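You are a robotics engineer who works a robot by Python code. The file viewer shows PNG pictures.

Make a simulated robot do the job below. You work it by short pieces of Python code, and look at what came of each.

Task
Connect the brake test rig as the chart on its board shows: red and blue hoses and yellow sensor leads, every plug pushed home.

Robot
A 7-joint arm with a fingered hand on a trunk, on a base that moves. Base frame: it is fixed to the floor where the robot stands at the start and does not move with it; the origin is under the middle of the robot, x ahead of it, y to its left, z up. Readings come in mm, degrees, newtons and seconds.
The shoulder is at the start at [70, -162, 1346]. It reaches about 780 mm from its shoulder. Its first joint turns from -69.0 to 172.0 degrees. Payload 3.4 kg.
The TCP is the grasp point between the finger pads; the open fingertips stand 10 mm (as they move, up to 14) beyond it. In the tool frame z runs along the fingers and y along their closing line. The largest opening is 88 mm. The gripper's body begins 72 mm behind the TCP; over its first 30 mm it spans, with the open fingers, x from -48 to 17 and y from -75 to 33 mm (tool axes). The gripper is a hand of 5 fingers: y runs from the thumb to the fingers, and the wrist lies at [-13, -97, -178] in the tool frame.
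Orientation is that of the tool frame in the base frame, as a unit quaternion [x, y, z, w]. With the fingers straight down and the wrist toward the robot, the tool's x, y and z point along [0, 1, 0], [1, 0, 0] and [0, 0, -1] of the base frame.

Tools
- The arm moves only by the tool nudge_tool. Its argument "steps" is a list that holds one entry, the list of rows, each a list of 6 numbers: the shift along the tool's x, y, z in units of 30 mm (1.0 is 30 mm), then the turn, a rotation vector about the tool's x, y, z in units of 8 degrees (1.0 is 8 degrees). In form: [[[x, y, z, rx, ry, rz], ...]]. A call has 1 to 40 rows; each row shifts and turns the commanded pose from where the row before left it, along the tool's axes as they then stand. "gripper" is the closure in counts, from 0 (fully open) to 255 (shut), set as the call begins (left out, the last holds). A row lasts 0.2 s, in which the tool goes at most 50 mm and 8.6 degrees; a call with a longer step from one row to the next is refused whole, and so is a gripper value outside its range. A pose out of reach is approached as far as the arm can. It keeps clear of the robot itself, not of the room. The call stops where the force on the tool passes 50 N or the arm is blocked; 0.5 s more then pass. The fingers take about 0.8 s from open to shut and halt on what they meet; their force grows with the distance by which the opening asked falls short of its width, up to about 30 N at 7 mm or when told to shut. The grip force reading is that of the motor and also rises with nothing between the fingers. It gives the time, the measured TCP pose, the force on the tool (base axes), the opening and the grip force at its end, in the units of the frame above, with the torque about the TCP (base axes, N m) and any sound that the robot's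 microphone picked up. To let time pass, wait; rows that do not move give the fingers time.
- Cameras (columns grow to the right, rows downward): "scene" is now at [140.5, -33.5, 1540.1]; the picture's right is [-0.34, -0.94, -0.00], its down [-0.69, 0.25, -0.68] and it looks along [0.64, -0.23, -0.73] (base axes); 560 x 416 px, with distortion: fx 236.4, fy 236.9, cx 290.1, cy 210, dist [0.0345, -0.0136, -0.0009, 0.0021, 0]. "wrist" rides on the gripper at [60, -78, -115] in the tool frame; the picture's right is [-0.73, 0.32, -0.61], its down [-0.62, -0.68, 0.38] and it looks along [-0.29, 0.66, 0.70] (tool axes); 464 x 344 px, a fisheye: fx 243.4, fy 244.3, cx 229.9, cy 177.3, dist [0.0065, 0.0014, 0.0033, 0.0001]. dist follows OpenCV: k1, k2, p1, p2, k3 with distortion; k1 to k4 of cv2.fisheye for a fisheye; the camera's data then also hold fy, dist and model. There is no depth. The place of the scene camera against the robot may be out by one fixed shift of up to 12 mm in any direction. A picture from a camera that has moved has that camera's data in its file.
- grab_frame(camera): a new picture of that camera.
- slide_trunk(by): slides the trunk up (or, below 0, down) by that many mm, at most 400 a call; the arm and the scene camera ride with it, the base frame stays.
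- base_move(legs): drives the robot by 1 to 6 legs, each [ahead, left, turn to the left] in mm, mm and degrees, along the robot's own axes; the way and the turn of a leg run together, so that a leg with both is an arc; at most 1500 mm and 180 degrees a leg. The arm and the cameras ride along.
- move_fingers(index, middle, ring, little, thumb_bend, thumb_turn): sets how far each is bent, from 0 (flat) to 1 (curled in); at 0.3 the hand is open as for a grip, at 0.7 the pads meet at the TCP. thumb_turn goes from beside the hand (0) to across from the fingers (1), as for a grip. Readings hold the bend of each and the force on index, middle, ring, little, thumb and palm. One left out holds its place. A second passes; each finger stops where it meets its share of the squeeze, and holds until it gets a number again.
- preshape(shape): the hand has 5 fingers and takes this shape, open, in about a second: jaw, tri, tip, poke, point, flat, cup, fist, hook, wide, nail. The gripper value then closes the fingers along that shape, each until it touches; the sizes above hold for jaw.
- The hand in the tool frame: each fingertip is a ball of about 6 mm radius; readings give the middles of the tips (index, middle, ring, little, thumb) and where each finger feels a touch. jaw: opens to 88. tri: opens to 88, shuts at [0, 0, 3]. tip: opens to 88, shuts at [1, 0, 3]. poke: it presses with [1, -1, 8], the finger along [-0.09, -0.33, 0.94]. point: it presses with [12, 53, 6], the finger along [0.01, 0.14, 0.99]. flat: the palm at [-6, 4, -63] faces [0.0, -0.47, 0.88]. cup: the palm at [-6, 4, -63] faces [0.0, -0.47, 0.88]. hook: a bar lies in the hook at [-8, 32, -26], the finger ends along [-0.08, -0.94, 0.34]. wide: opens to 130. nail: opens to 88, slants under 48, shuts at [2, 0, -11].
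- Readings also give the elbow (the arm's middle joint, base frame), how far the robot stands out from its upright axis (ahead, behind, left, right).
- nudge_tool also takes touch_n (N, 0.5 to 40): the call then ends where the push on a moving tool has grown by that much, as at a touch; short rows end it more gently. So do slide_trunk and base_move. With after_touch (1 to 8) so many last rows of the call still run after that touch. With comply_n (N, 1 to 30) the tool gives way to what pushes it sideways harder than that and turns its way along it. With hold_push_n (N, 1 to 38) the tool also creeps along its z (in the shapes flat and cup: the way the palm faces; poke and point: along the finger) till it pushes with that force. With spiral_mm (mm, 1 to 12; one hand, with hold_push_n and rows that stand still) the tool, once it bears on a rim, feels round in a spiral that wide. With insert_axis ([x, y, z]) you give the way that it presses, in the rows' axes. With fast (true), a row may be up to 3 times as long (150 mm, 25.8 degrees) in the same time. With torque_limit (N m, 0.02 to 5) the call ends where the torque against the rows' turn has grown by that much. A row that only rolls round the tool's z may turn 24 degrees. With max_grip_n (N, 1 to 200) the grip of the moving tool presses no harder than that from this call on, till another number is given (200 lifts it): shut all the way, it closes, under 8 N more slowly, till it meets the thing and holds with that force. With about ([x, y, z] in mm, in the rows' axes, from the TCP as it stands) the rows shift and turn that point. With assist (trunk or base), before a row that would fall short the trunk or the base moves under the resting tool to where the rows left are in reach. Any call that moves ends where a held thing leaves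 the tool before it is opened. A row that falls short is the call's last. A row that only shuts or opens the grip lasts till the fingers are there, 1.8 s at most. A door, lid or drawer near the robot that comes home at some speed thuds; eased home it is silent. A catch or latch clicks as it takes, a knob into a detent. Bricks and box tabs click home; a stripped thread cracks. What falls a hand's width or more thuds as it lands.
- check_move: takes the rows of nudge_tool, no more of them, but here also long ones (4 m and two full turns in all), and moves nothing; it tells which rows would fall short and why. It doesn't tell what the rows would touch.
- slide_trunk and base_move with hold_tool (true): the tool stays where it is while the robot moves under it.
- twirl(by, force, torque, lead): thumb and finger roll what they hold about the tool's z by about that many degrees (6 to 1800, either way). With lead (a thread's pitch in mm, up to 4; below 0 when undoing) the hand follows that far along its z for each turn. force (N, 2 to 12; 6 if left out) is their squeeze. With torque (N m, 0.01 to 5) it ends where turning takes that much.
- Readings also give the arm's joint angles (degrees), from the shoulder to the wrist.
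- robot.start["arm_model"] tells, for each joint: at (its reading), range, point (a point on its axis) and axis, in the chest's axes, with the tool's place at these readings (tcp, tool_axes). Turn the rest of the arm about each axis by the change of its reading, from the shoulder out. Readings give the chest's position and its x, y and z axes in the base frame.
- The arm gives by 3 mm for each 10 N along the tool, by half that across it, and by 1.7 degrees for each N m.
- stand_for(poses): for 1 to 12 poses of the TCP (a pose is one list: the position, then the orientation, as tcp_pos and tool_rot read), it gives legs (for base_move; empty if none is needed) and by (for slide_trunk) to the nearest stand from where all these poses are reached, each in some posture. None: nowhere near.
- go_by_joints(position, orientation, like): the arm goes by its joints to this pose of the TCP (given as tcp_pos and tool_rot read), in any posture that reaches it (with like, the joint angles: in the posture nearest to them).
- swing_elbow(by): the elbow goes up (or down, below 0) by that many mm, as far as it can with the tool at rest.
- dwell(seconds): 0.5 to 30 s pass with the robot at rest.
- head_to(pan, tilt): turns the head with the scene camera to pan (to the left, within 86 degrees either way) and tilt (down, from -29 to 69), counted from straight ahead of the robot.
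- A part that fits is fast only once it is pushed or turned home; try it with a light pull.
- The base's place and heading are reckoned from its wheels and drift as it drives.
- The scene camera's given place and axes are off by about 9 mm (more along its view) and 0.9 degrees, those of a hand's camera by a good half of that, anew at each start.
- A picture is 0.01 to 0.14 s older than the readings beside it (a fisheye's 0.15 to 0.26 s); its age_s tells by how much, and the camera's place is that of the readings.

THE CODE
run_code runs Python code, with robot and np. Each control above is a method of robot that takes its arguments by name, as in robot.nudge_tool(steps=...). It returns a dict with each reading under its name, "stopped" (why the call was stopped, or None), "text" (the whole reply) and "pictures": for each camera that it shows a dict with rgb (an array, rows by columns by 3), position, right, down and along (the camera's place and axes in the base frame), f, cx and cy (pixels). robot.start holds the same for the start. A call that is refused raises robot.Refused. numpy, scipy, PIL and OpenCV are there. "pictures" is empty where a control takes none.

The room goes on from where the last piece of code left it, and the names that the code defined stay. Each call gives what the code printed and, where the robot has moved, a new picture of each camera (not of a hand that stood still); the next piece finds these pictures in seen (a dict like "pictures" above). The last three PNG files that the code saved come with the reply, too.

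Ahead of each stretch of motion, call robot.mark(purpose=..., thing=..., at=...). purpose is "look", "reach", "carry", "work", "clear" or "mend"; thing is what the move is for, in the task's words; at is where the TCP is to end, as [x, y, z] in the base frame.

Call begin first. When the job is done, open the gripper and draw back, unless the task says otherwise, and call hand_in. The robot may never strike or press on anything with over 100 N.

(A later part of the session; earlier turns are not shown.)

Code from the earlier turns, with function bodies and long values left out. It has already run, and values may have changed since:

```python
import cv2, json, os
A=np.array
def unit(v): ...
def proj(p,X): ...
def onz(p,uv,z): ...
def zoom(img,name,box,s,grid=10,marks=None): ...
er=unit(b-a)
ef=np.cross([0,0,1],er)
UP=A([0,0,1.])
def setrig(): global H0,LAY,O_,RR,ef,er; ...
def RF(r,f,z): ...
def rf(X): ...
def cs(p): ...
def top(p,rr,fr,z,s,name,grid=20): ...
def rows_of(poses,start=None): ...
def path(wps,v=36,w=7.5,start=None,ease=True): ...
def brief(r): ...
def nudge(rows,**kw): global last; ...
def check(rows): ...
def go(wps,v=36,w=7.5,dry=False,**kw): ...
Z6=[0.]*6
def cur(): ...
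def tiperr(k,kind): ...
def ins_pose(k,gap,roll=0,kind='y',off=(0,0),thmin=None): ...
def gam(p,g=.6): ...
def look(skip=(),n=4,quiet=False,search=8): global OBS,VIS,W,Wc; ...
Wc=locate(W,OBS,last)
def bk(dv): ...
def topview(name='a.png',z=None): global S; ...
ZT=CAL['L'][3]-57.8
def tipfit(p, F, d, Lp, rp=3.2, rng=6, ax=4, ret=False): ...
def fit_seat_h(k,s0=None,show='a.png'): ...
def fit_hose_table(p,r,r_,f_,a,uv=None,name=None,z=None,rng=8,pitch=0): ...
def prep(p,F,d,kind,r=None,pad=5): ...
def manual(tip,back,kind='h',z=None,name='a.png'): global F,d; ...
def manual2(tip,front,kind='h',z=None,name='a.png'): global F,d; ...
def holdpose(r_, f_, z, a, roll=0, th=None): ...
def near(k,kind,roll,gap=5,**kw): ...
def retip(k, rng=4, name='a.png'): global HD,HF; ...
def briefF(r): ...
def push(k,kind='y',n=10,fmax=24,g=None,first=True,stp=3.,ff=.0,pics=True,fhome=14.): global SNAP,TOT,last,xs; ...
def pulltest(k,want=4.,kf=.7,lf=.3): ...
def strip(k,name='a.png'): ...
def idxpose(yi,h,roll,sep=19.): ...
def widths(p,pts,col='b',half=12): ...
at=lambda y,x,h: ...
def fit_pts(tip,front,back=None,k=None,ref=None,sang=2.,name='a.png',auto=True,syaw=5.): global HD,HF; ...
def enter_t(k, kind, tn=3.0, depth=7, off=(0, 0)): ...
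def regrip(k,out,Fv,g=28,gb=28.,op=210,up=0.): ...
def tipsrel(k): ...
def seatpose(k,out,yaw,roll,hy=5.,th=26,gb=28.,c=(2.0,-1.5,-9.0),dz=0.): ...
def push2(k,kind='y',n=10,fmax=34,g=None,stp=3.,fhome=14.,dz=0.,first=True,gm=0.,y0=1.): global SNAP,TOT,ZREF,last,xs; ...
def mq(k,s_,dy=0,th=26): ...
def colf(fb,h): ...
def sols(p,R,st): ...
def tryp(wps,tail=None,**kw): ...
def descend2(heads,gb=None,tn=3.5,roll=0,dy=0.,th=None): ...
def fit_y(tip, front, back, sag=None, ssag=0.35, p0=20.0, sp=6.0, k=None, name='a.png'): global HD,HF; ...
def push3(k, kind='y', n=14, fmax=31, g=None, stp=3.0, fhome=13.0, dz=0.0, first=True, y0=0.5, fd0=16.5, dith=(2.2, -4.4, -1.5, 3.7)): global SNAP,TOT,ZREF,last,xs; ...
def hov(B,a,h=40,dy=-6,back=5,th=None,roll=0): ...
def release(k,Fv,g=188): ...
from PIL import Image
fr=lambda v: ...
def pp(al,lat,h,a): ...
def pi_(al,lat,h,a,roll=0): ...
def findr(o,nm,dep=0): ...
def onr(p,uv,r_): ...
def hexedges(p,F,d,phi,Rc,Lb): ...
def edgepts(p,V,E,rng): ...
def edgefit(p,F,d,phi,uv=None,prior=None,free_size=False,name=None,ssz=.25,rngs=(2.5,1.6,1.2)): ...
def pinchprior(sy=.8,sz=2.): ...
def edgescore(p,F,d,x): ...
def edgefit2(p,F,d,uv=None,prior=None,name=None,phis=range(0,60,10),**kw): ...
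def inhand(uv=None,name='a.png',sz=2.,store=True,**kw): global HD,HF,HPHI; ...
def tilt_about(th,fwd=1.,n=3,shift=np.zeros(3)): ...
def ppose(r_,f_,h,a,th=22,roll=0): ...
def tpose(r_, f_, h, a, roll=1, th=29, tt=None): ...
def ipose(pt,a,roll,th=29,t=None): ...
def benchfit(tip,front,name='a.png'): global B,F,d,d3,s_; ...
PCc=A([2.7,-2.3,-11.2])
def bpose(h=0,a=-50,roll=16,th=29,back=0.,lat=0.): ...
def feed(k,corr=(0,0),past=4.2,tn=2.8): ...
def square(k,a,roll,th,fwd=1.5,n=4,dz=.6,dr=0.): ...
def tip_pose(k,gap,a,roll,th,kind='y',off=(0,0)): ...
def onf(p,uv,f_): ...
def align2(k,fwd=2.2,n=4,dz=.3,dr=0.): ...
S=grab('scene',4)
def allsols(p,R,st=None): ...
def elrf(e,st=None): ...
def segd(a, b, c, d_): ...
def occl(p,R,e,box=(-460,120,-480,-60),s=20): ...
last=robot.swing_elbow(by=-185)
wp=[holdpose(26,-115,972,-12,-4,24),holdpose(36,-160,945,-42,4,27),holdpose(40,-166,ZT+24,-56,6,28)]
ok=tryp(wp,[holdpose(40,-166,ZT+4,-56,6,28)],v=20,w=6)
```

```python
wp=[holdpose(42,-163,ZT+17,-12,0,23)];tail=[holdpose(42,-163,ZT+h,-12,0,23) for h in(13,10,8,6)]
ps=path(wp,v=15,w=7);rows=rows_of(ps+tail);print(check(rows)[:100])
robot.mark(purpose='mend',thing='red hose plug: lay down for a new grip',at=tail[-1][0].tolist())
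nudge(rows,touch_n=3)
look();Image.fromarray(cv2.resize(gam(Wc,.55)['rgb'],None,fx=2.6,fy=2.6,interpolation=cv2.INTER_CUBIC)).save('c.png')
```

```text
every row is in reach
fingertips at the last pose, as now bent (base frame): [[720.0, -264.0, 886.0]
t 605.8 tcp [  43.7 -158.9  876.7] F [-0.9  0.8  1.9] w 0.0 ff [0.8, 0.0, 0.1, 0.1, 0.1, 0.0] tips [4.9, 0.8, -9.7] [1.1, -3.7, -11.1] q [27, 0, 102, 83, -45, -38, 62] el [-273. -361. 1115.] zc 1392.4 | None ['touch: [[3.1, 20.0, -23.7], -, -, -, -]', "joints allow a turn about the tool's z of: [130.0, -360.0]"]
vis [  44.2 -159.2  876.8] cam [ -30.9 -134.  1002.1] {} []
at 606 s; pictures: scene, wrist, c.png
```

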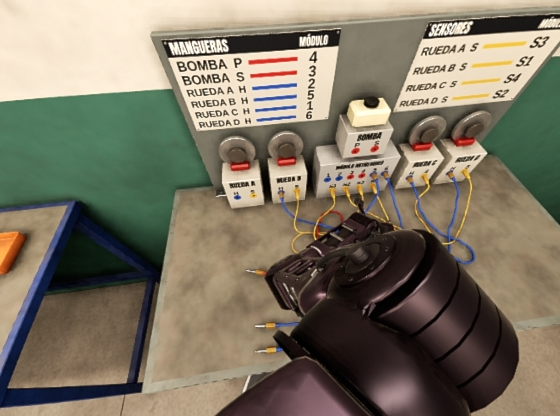

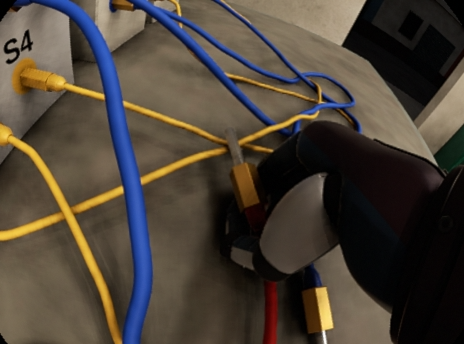

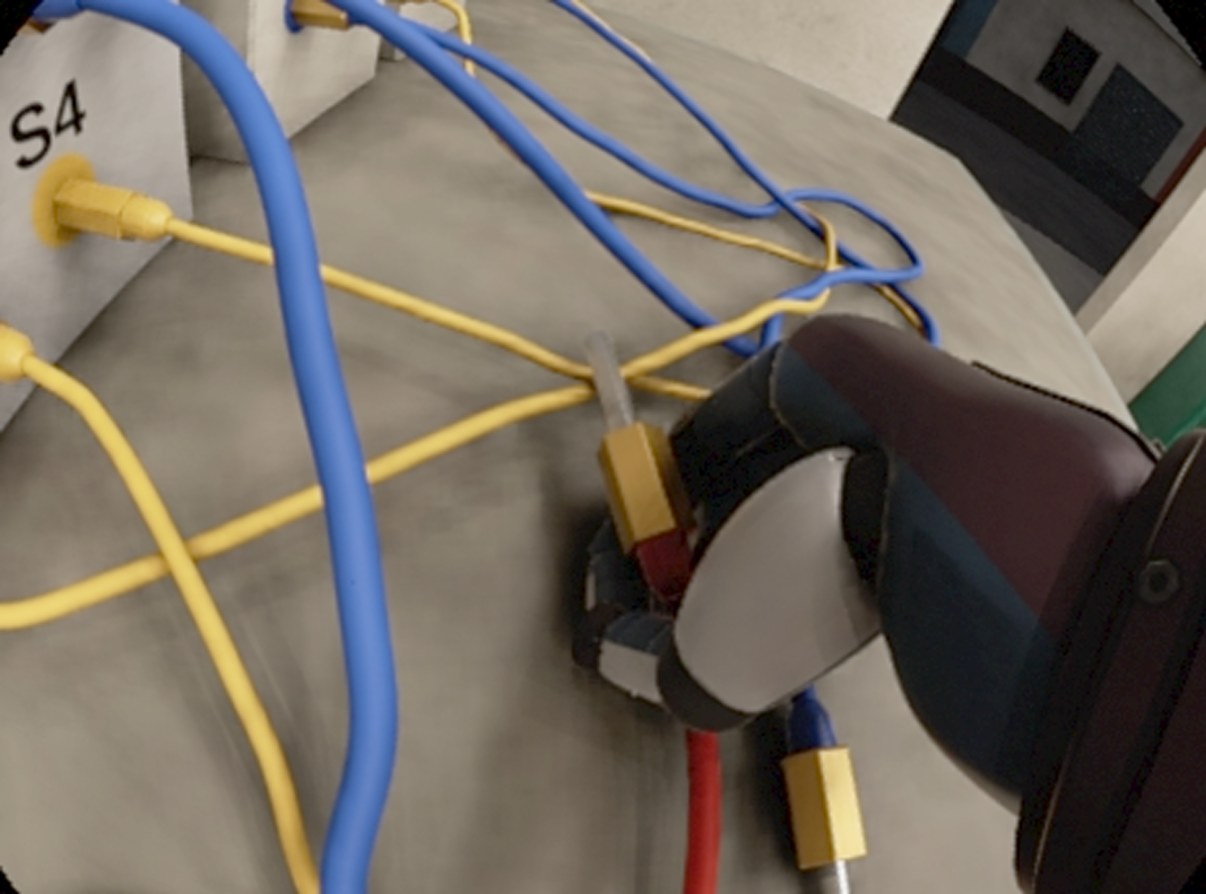

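```python
wp=[holdpose(44,-163,ZT+9,-20,0,23),holdpose(46,-163,ZT+10,-55,0,24)]
rows=rows_of(path(wp,v=15,w=6.5));print(len(rows),check(rows)[:100])
nudge([Z6]+rows,gripper=176)
look();Image.fromarray(cv2.resize(gam(Wc,.55)['rgb'],None,fx=2.6,fy=2.6,interpolation=cv2.INTER_CUBIC)).save('c.png');top(gam(Wc,.6),(-60,160),(-250,-80),ZT+6,5,'a.png',20)
```

```text
8 every row is in reach
fingertips at the last pose, as now bent (base frame): [[716.0, -267.0, 890.0]
t 610.9 tcp [  49.3 -161.6  878.6] F [-0.3  0.1  0.1] w 25.9 ff [0.1, 0.1, 0.0, 0.0, 0.0, 0.1] tips [2.4, 19.4, -10.8] [2.3, -19.3, -12.1] q [39, 12, 108, 62, -93, -56, 125] el [-248. -286. 1157.] zc 1392.3 | None ["joints allow a turn about the tool's z of: [120.0, -360.0]"]
vis [  49.4 -162.1  879.1] cam [  10.5  -92.7 1004.1] {} []
at 611 s; pictures: scene, wrist, c.png, a.png
```

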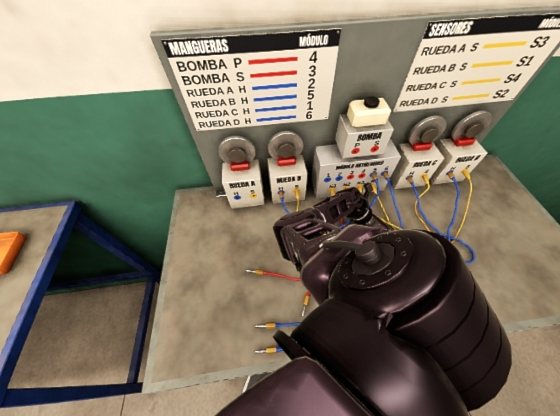

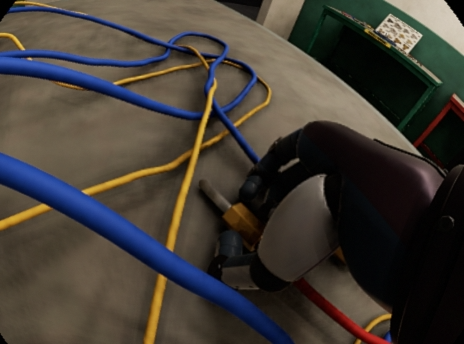

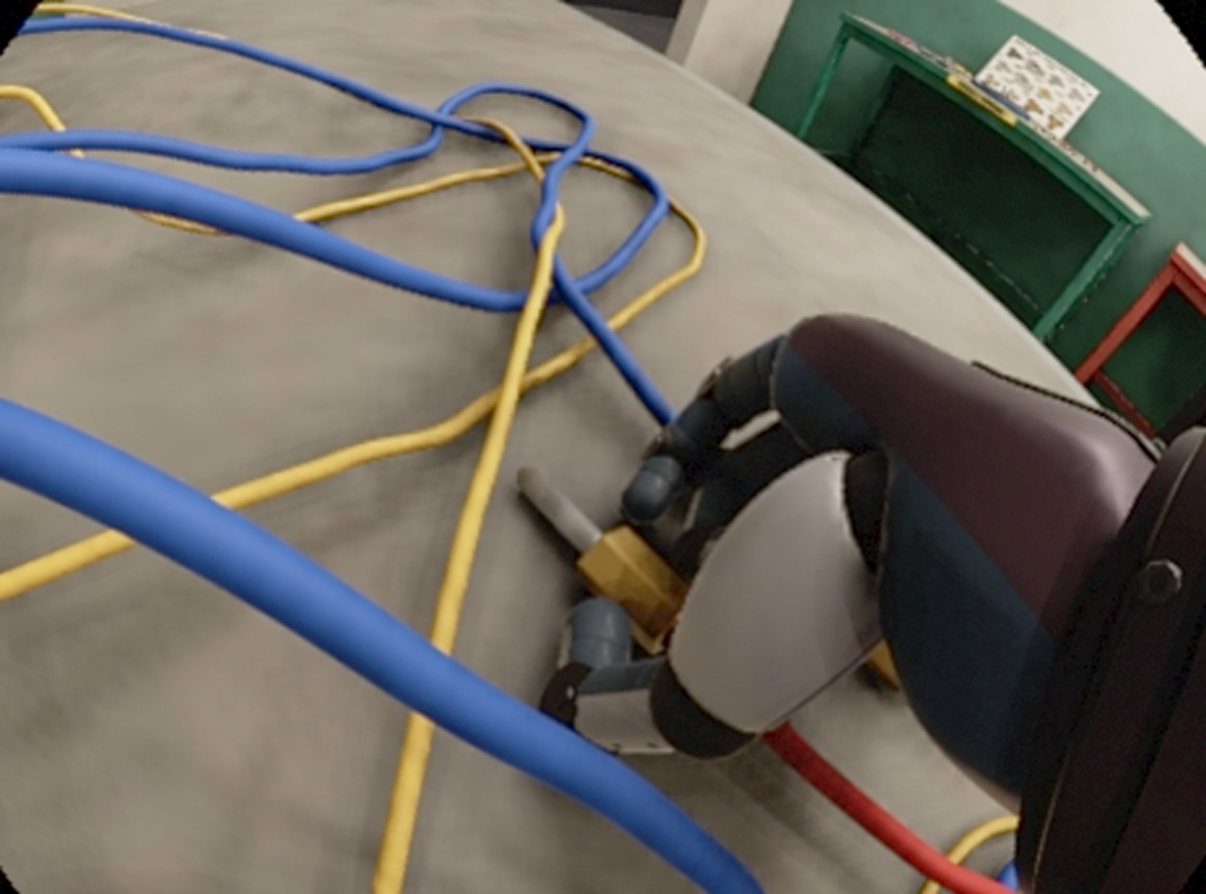

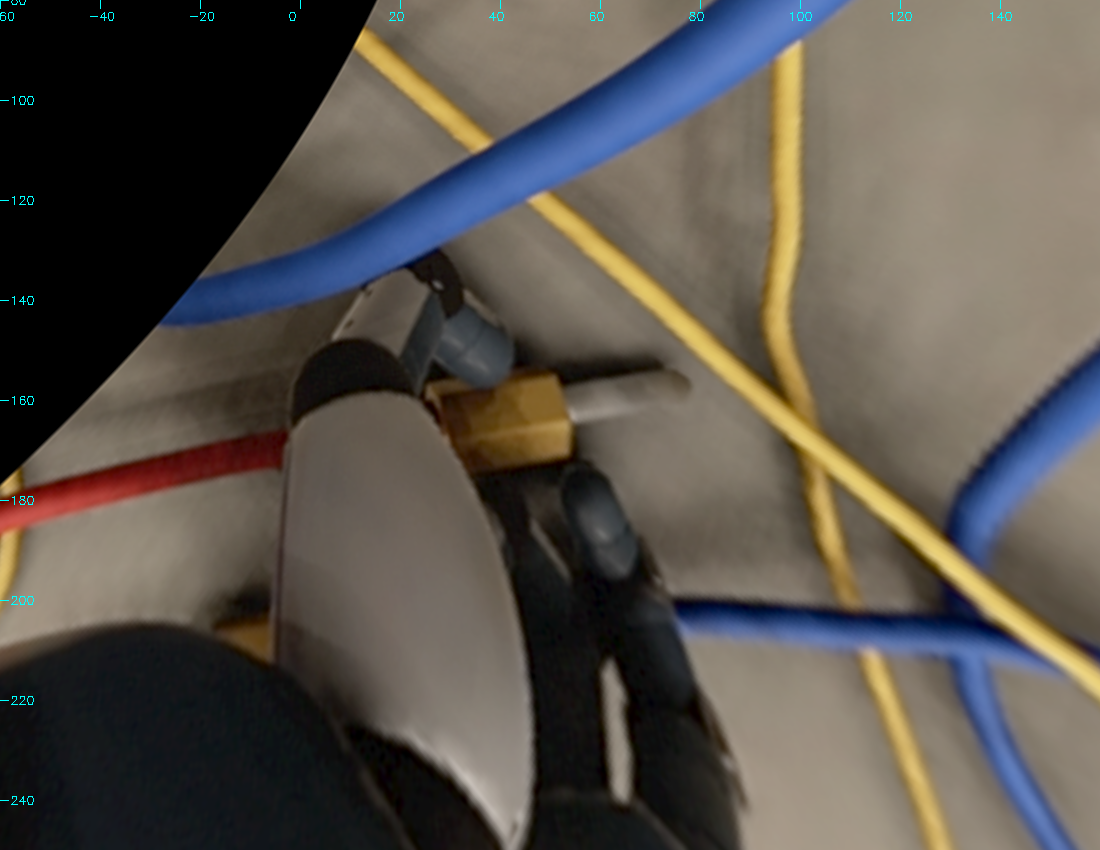

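```python
look(n=8,quiet=True)
zoom(gam(Wc,.5)['rgb'],'b.png',(185,160,285,260),9)
manual2((203.5,184.5),(231,210.5),name=None)
benchfit((204.5,185.5),(231,210.5))
```

```text
manual [  51.1 -161.4  888.1] heading -77.6 len 23.0
F [  49.9 -161.7  888.1] pitch -13.0 heading -86.5 [-4.4  7.3 23.4 27. ] [0.2 0.3 0.4 0.5 0.7] B [  22.2 -163.4  894.5] h 13.7
at 611 s; pictures: b.png, a.png
```

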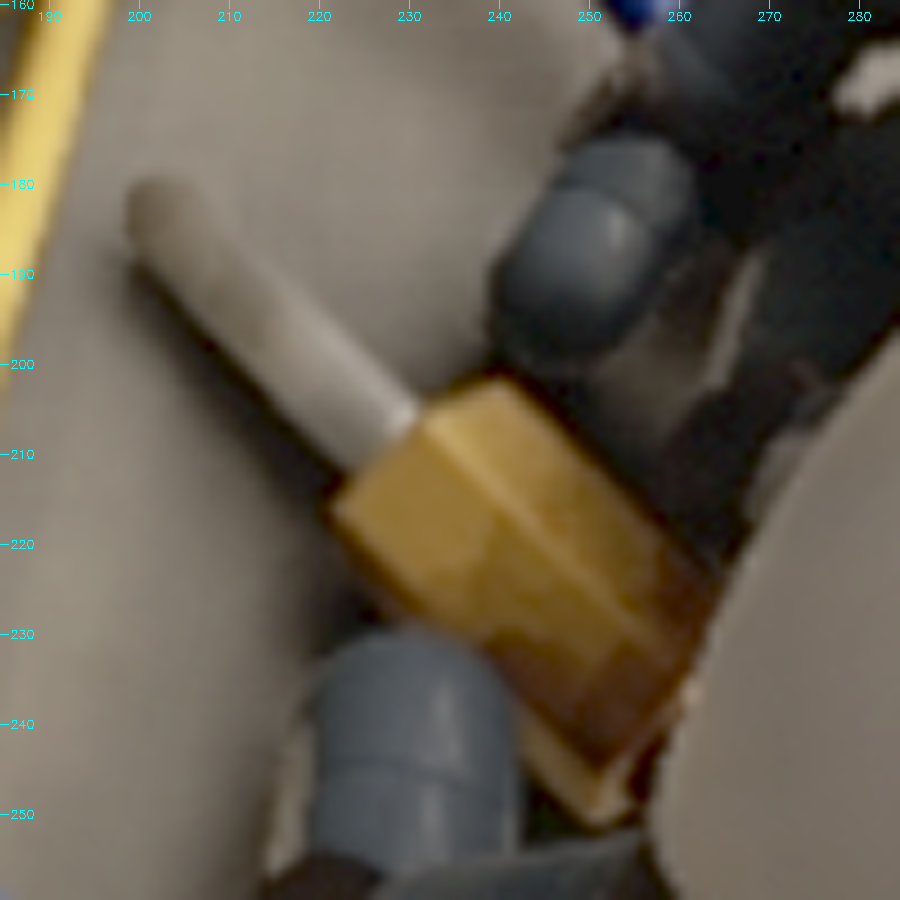

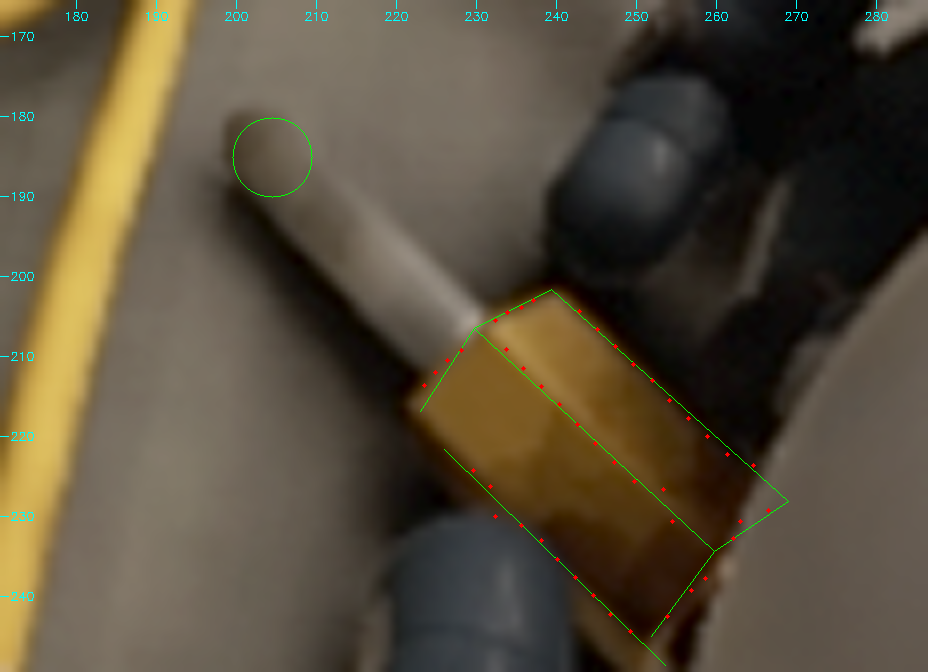

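```python
T_=onz(Wc,A([203.5,184.2]),ZT+3.3);F=onz(Wc,A([231.3,210.8]),ZT+7.6);d3=unit(T_-F);d=unit(d3*[1,1,0]);s_=np.cross(d,UP);B=F-d3*28.5
print(rf(F),rf(B),np.linalg.norm(T_-F),np.degrees(np.arcsin(d3[2])),np.degrees(np.arctan2(-(d@er),d@ef)))
B=(B+RF(22.2,-163.4,894.5))/2;B[2]=ZT+12.2
wp=[bpose(1.5,-68,0,24,back=-12),bpose(.5,-72,0,24)]
robot.mark(purpose='mend',thing='red hose plug: new grip',at=wp[-1][0].tolist())
rows=rows_of(path(wp,v=8,w=4.5));print(len(rows),check(rows)[:100]);nudge(rows)
look(n=8,quiet=True);P,R=cur();zoom(gam(Wc,.5)['rgb'],'b.png',(140,140,300,280),7,marks=[proj(Wc,F),proj(Wc,T_),proj(Wc,B)])
print(fr(P+R@A(last['fingertips'][0])),fr(P+R@A(last['fingertips'][4])))
```

```text
[  50.8 -161.3  888.4] [  22.8 -164.1  893.2] 25.65894317626864 -9.647313139519941 -84.32121417070798
6 every row is in reach
fingertips at the last pose, as now bent (base frame): [[703.0, -239.0, 893.0]
t 612.7 tcp [  24.3 -165.1  881.6] F [-0.8 -0.3 -0.2] w 28.2 ff [0.0, 0.1, 0.1, 0.0, 0.0, 0.1] tips [2.1, 20.1, -10.6] [2.0, -19.5, -11.7] q [41, 16, 108, 54, -97, -69, 142] el [-238. -272. 1168.] zc 1392.3 | None ["joints allow a turn about the tool's z of: [90.0, -90.0]"]
[ 3.6 22.4 11.8] [ -5.6 -16.1  12.9]
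at 613 s; pictures: scene, wrist, b.png
```

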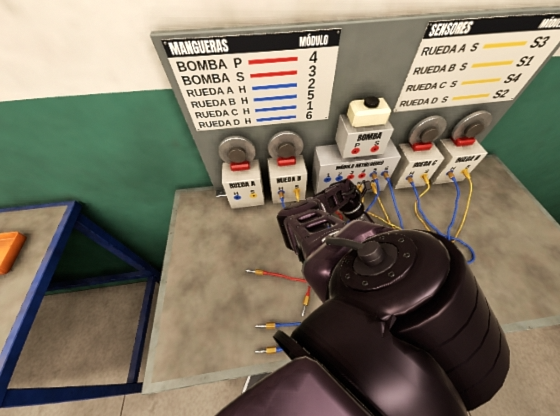

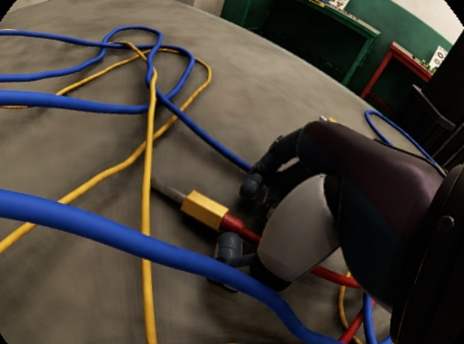

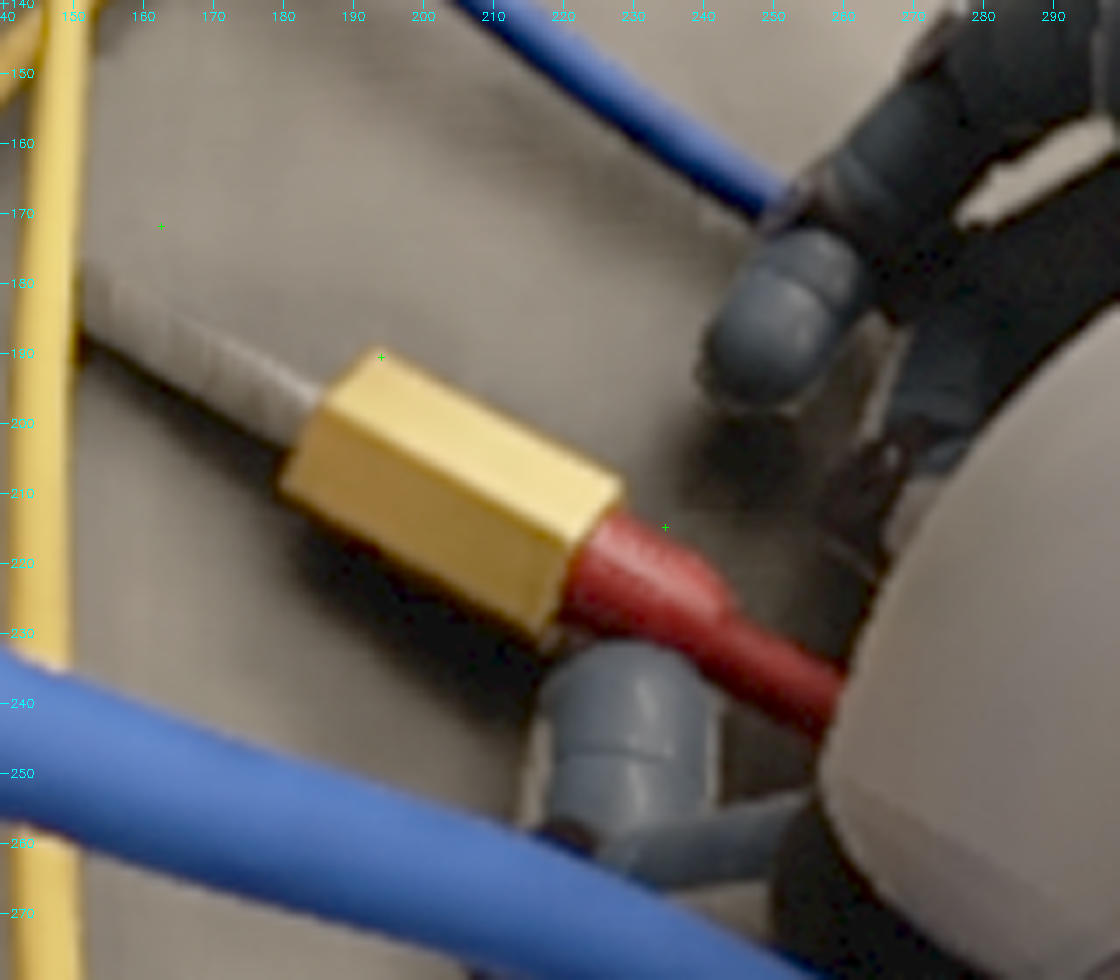

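```python
benchfit((153,183.5),(187.5,200.5))
print(fr(P+R@A(last['fingertips'][0])),fr(P+R@A(last['fingertips'][4])),fr(P+R@PCc))
top(gam(Wc,.6),(-120,140),(-290,-80),ZT+6,4.5,'b.png',20)
```

```text
F [  47.4 -152.6  888.3] pitch -10.8 heading -81.4 [-12.4   7.8  23.4  27. ] [0.2 0.3 0.4 0.5 0.7] B [  19.7 -156.8  893.7] h 12.9
[ 4.2 29.8 11.8] [-3.1 -9.1 12.9] [ 0.7  7.7 12.7]
at 613 s; pictures: a.png, b.png
```

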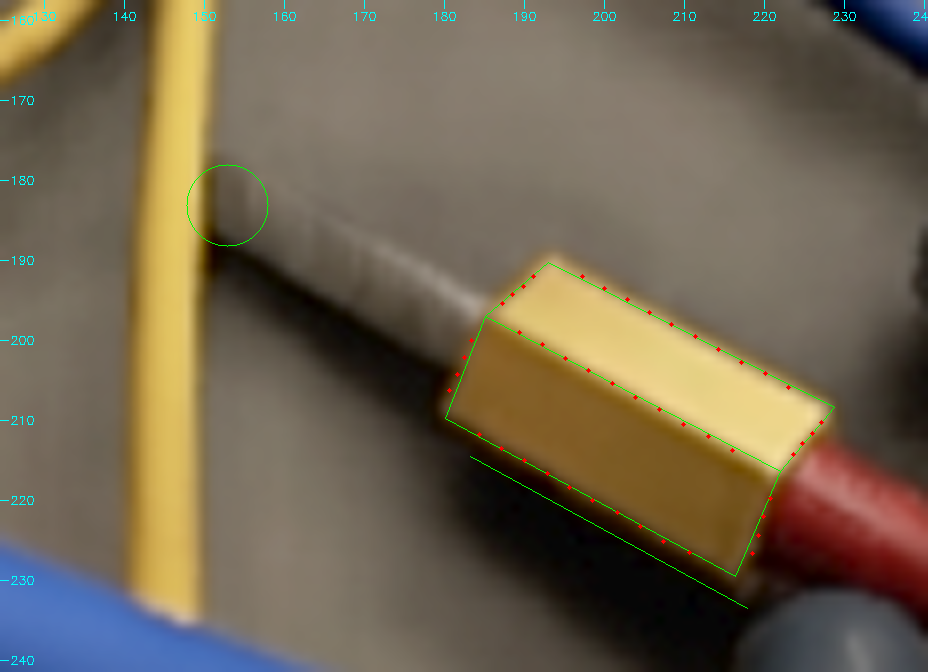

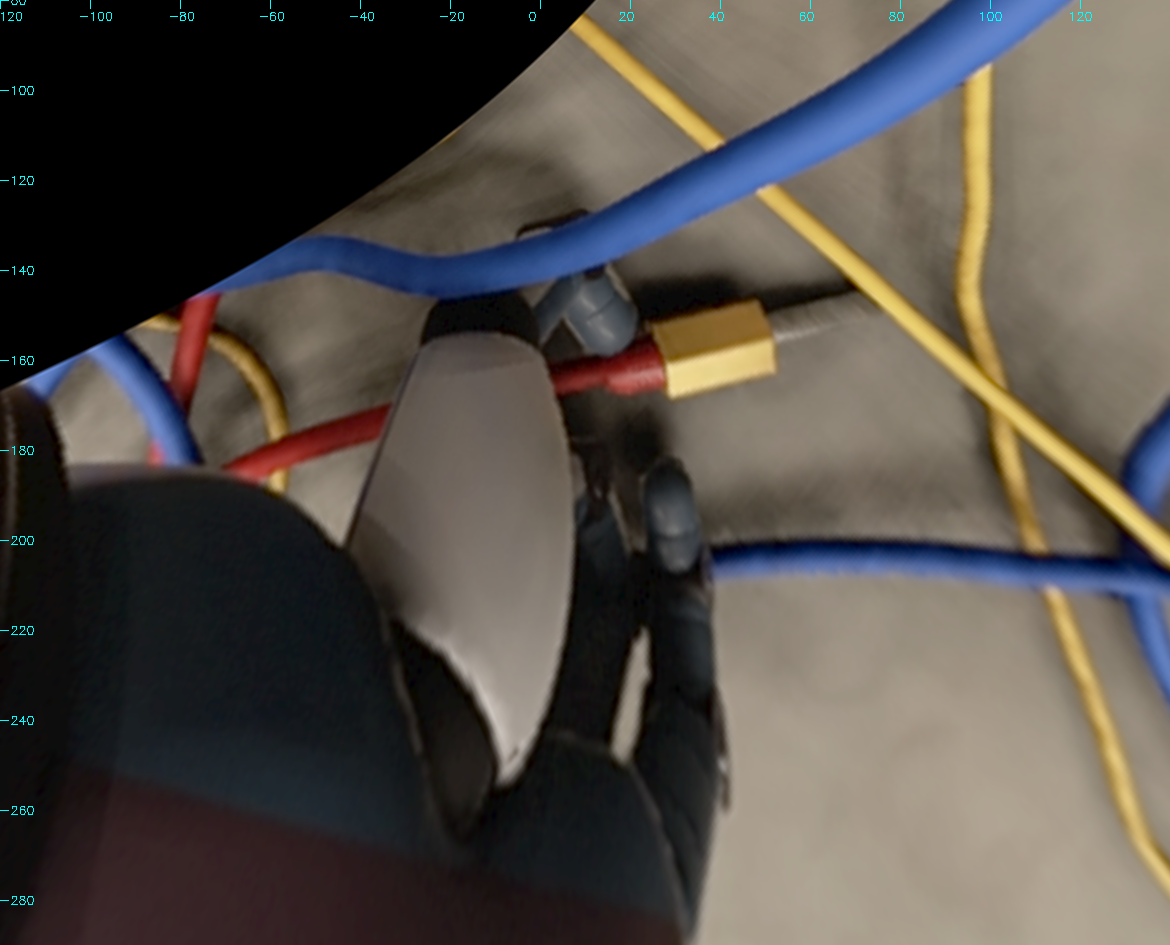

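```python
dv=-s_*6.-d*.3-UP*.2
nudge([bk(dv*.3),bk(dv*.4),bk(dv*.3),Z6,Z6],gripper=255,max_grip_n=16)
look(n=8,quiet=True);P,R=cur();zoom(gam(Wc,.5)['rgb'],'b.png',(140,140,300,280),7)
```

```text
t 614.2 tcp [  22.9 -159.   880.9] F [ 0.3  0.4 -0.5] w 5.5 ff [8.3, 0.0, 0.0, 0.0, 8.0, 0.0] tips [3.4, 6.3, -10.7] [2.2, -11.8, -11.8] q [41, 17, 107, 52, -97, -70, 144] el [-235. -272. 1171.] zc 1392.3 | None ['mean force: [-0.02, 0.41, 0.0]', 'touch: [[2.8, 2.7, -10.0], -, -, -, [2.1, -7.0, -12.3]]', "joints allow a turn about the tool's z of: [80.0, -90.0]"]
at 614 s; pictures: scene, wrist, b.png
```

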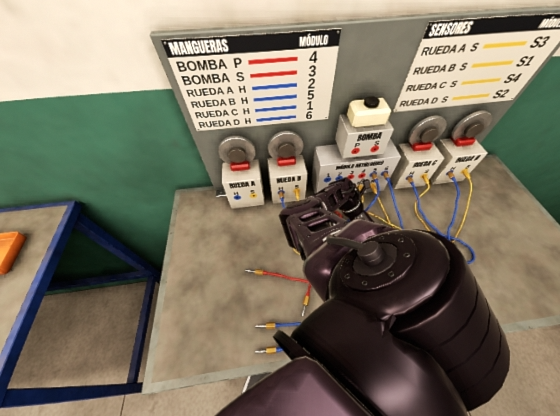

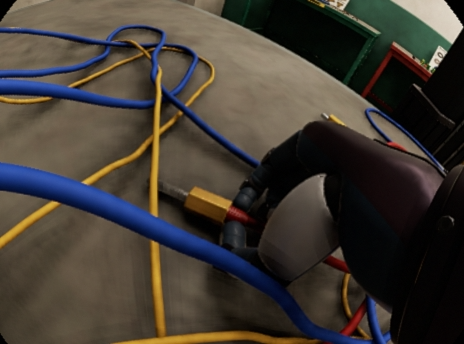

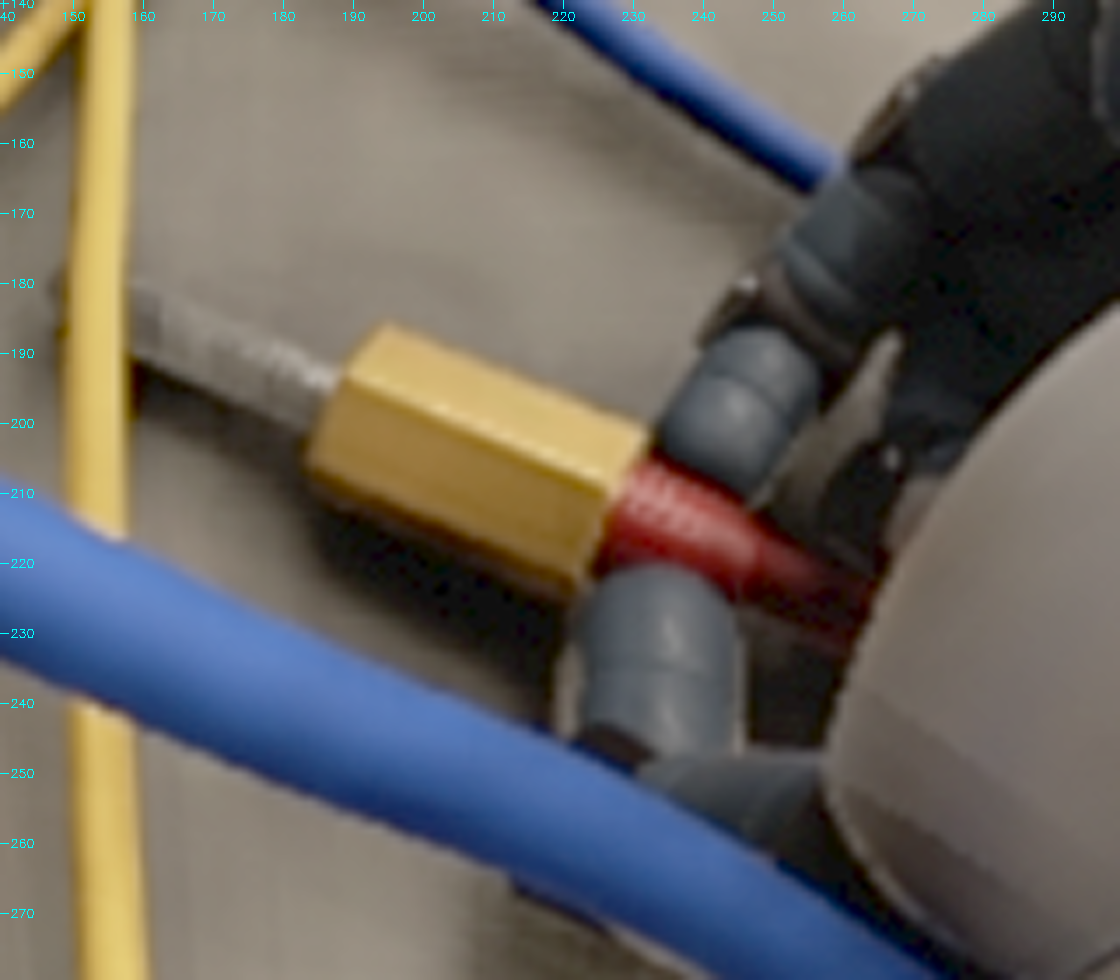

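```python
HF=R.T@(F-P);HD=R.T@d3
nrm_=-er*.6-ef*.8
wp=[(P+nrm_*12+UP*2,R),(P+nrm_*16-ef*10+UP*18,R),holdpose(45,-180,945,-70,0,25),holdpose(112,-155,1000,-62,-4,26)]
if tryp(wp,v=18,w=5):
    robot.mark(purpose='carry',thing='red hose plug to port 4',at=wp[-1][0].tolist())
    nudge([Z6]+rows_of(path(wp,v=18,w=5)),gripper=255,max_grip_n=17)
    look(n=6,quiet=True);P,R=cur();zoom(gam(Wc,.5)['rgb'],'b.png',(120,130,300,280),6);topview('a.png')
```

```text
11 every row is in reach
t 617.3 tcp [ 115.3 -154.9  990.5] F [ 0.1 -0.6 -0.5] w 3.0 ff [7.2, 0.0, 0.1, 0.0, 7.3, 0.0] tips [3.6, 6.1, -8.9] [2.2, -11.2, -11.7] q [46, 21, 105, 72, -97, -64, 114] el [-230. -246. 1198.] zc 1392.9 | None ['touch: [[4.0, 1.7, -9.7], -, -, -, [2.2, -6.8, -10.1]]', "joints allow a turn about the tool's z of: [110.0, -360.0]"]
at 617 s; pictures: scene, wrist, b.png, a.png
```

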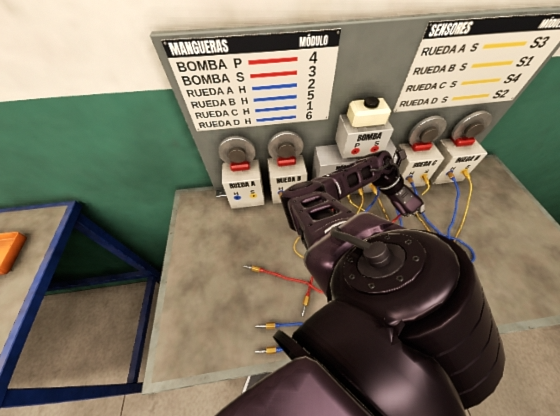

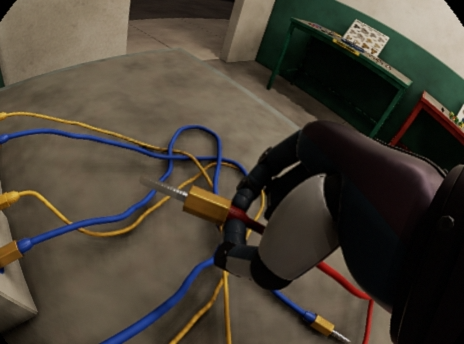

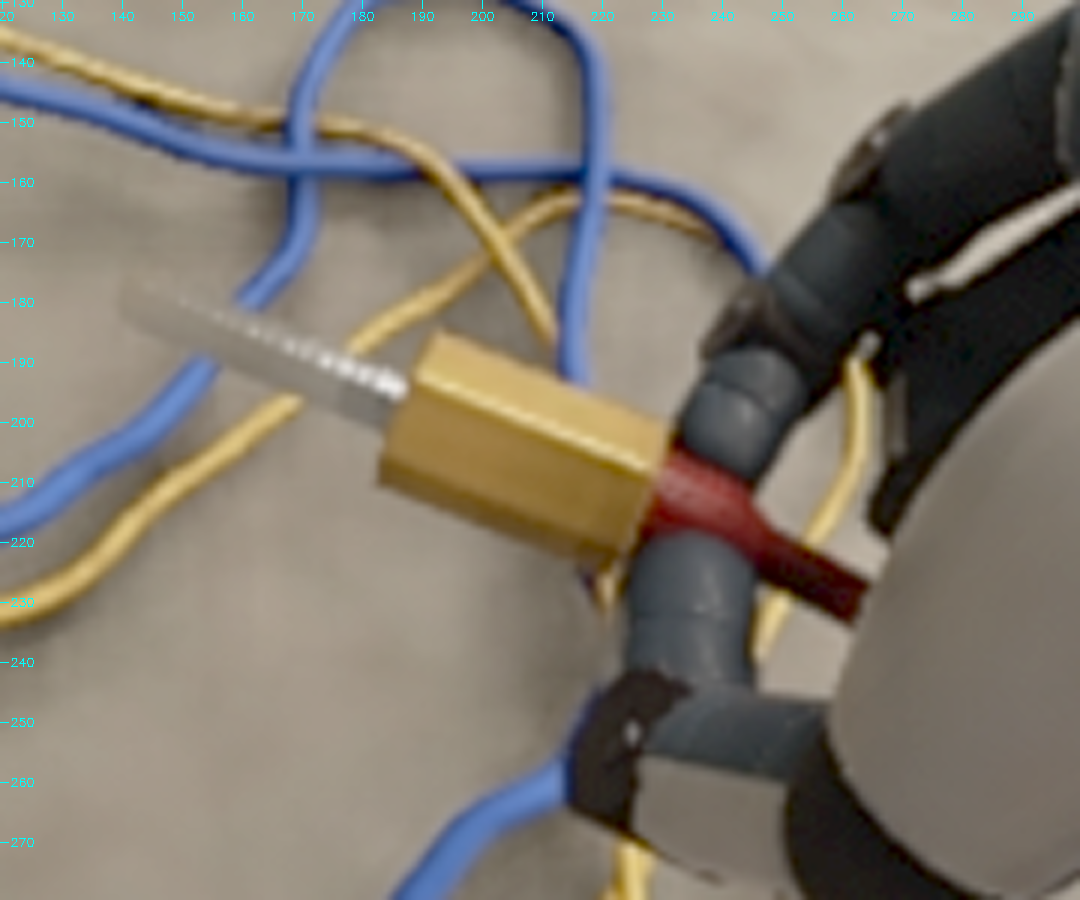

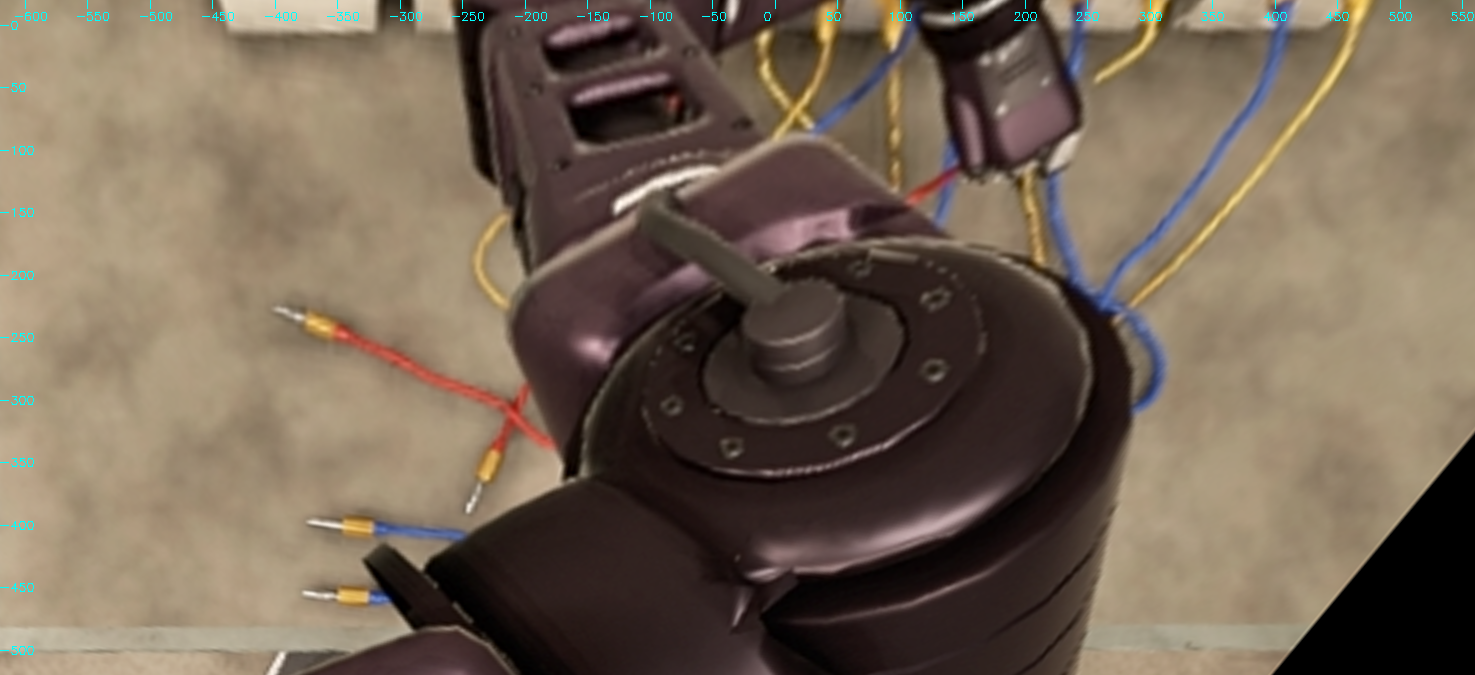

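```python
zoom(gam(Wc,.55)['rgb'],'b.png',(270,210,464,344),6)
uv=A([146,181.5]);HF=A([29.5,-3,-1.]);HD=unit([.9,-.03,.42])
inhand(uv,sz=1.2)
```

```text
F [28.6 -5.1  1.7] pitch 26.2 yaw -3.2 pinch-fingers [ 0.2 -0.9 -0.5] back 28.4 tip [56.3 -6.8 15.4] size [-14.8   7.7  23.5  27. ] sd [0.5 0.7 0.6 0.9] med 0.24 uv [145.9 181.2]
at 617 s; pictures: b.png, a.png
```

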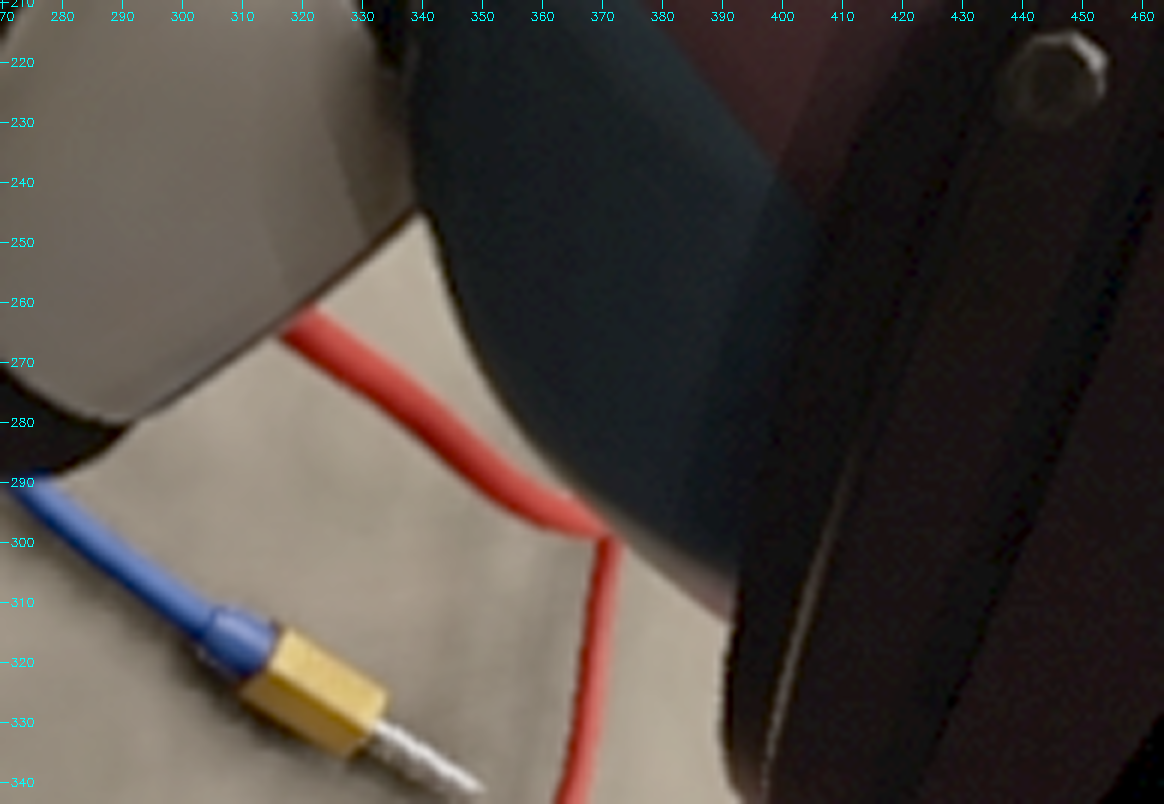

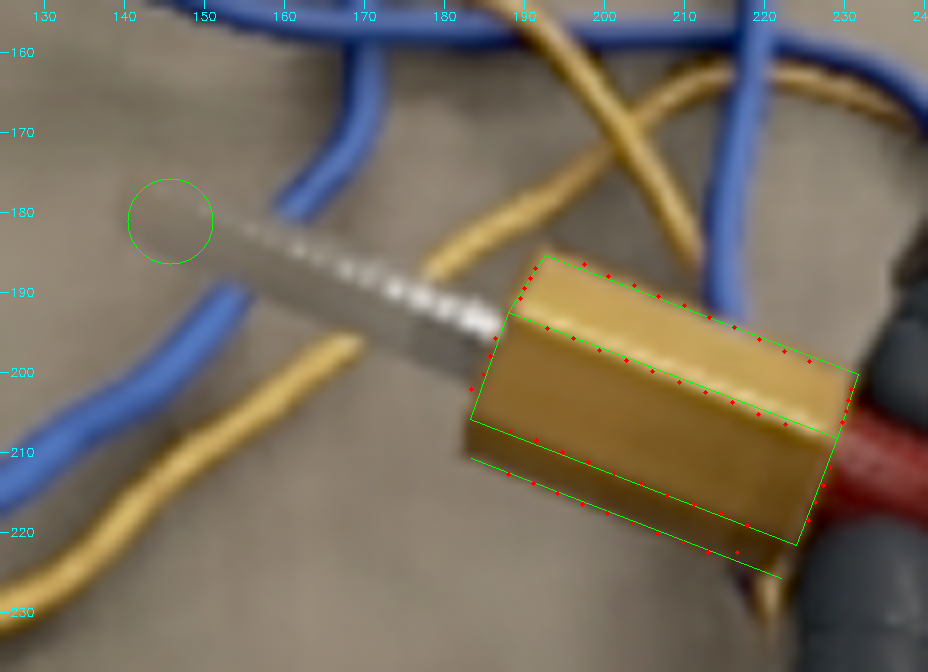

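```python
k='4';pt,Rt=ins_pose(k,14,-8,'h',thmin=25)
wp=[holdpose(62,-125,998,-28,-7,26),(pt-ef*18+UP*5+er*3,Rt),(pt,Rt)]
if tryp(wp,[(pt+ef*48,Rt)],v=18,w=6):
    robot.mark(purpose='carry',thing='red hose plug to port 4',at=pt.tolist())
    go(wp,v=18,w=6)
    look(n=8);P,R=cur()
    zoom(gam(Wc,.6)['rgb'],'b.png',(100,130,270,250),7,marks=[proj(Wc,RF(*LAY[k])),proj(Wc,P+R@(HF+HD*27))])
```

```text
12 every row is in reach
t 620.2 tcp [ 25.3 -71.6 967.2] F [-0.4 -0.6 -0.2] w 2.5 ff [8.1, 0.1, 0.0, 0.0, 8.2, 0.1] tips [3.7, 5.6, -9.8] [2.2, -11.2, -11.7] q [39, 1, 98, 89, -52, -35, 52] el [-301. -318. 1150.] zc 1392.3 | None ['touch: [[3.6, 1.4, -10.3], -, -, -, [1.5, -6.8, -11.7]]', "joints allow a turn about the tool's z of: [180.0, -360.0]"]
vis [ 25.  -71.2 966.8] cam [ -69.8  -64.9 1080.5] {'3': [0.0, -0.0], '4': [-0.0, -0.0]} []
at 620 s; pictures: scene, wrist, b.png
```

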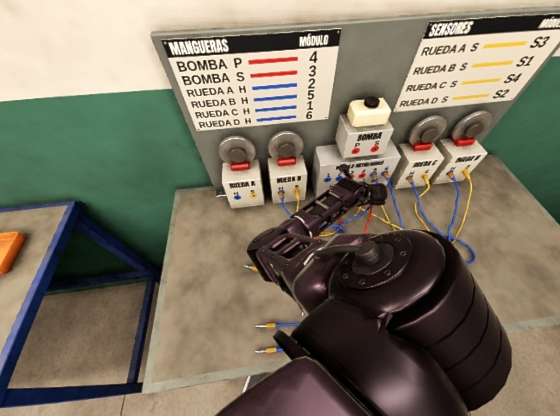

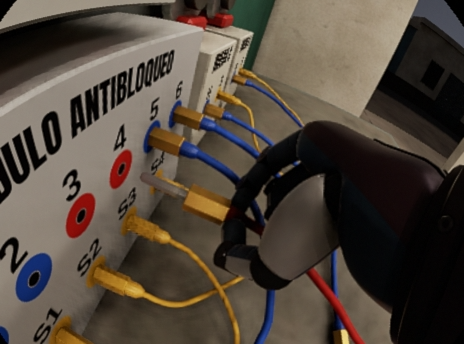

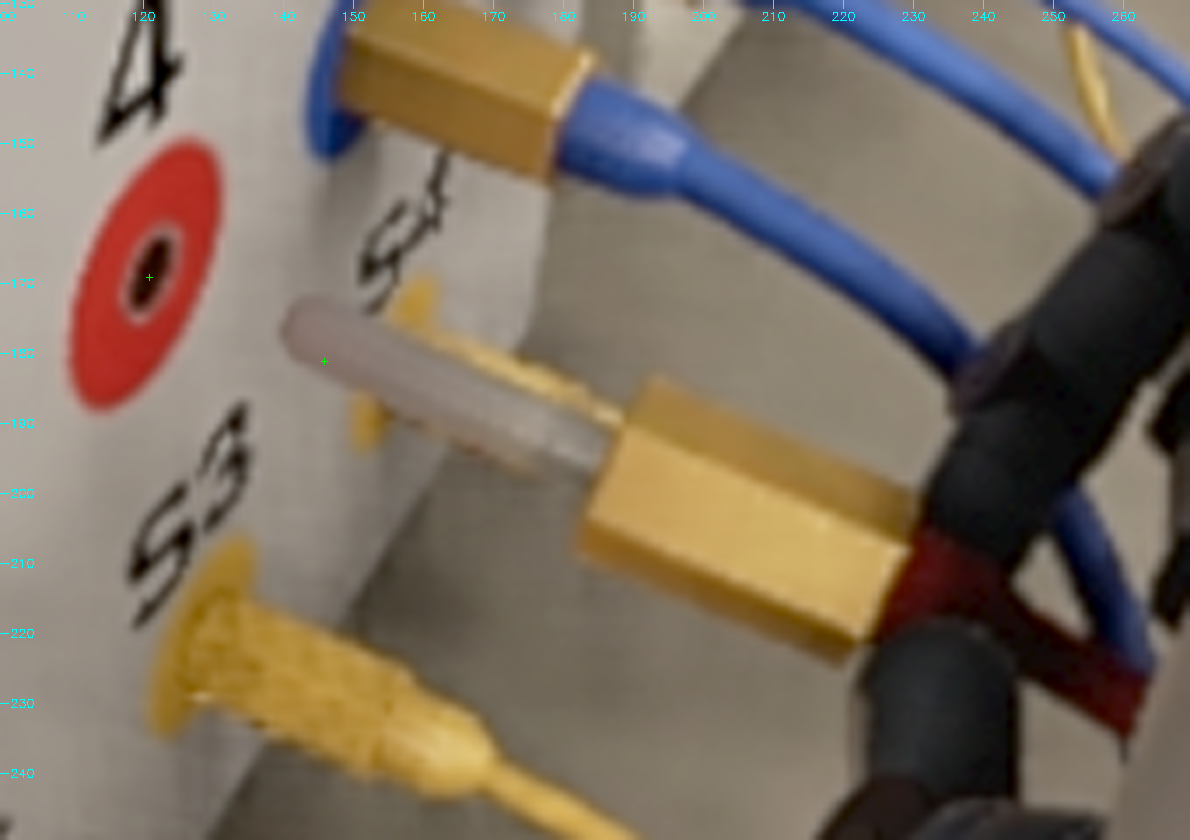

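```python
uv=tipfit(Wc,P+R@HF,R@HD,30.2)[0];print(uv)
inhand(uv,sz=1.);tiperr(k,'h')
```

```text
[144.8 176.8]
F [29.9 -5.3  0.1] pitch 22.2 yaw -3.1 pinch-fingers [ 0.  -0.9 -0.2] back 29.2 tip [58.6 -7.  11.8] size [46.6  7.6 23.4 27. ] sd [0.4 0.5 0.7 0.7] med 0.09 uv [144.7 176.9]
tip-socket [-0.75, -13.99, 2.94] yaw 0.7 pitch 4.0
at 620 s; pictures: a.png
```

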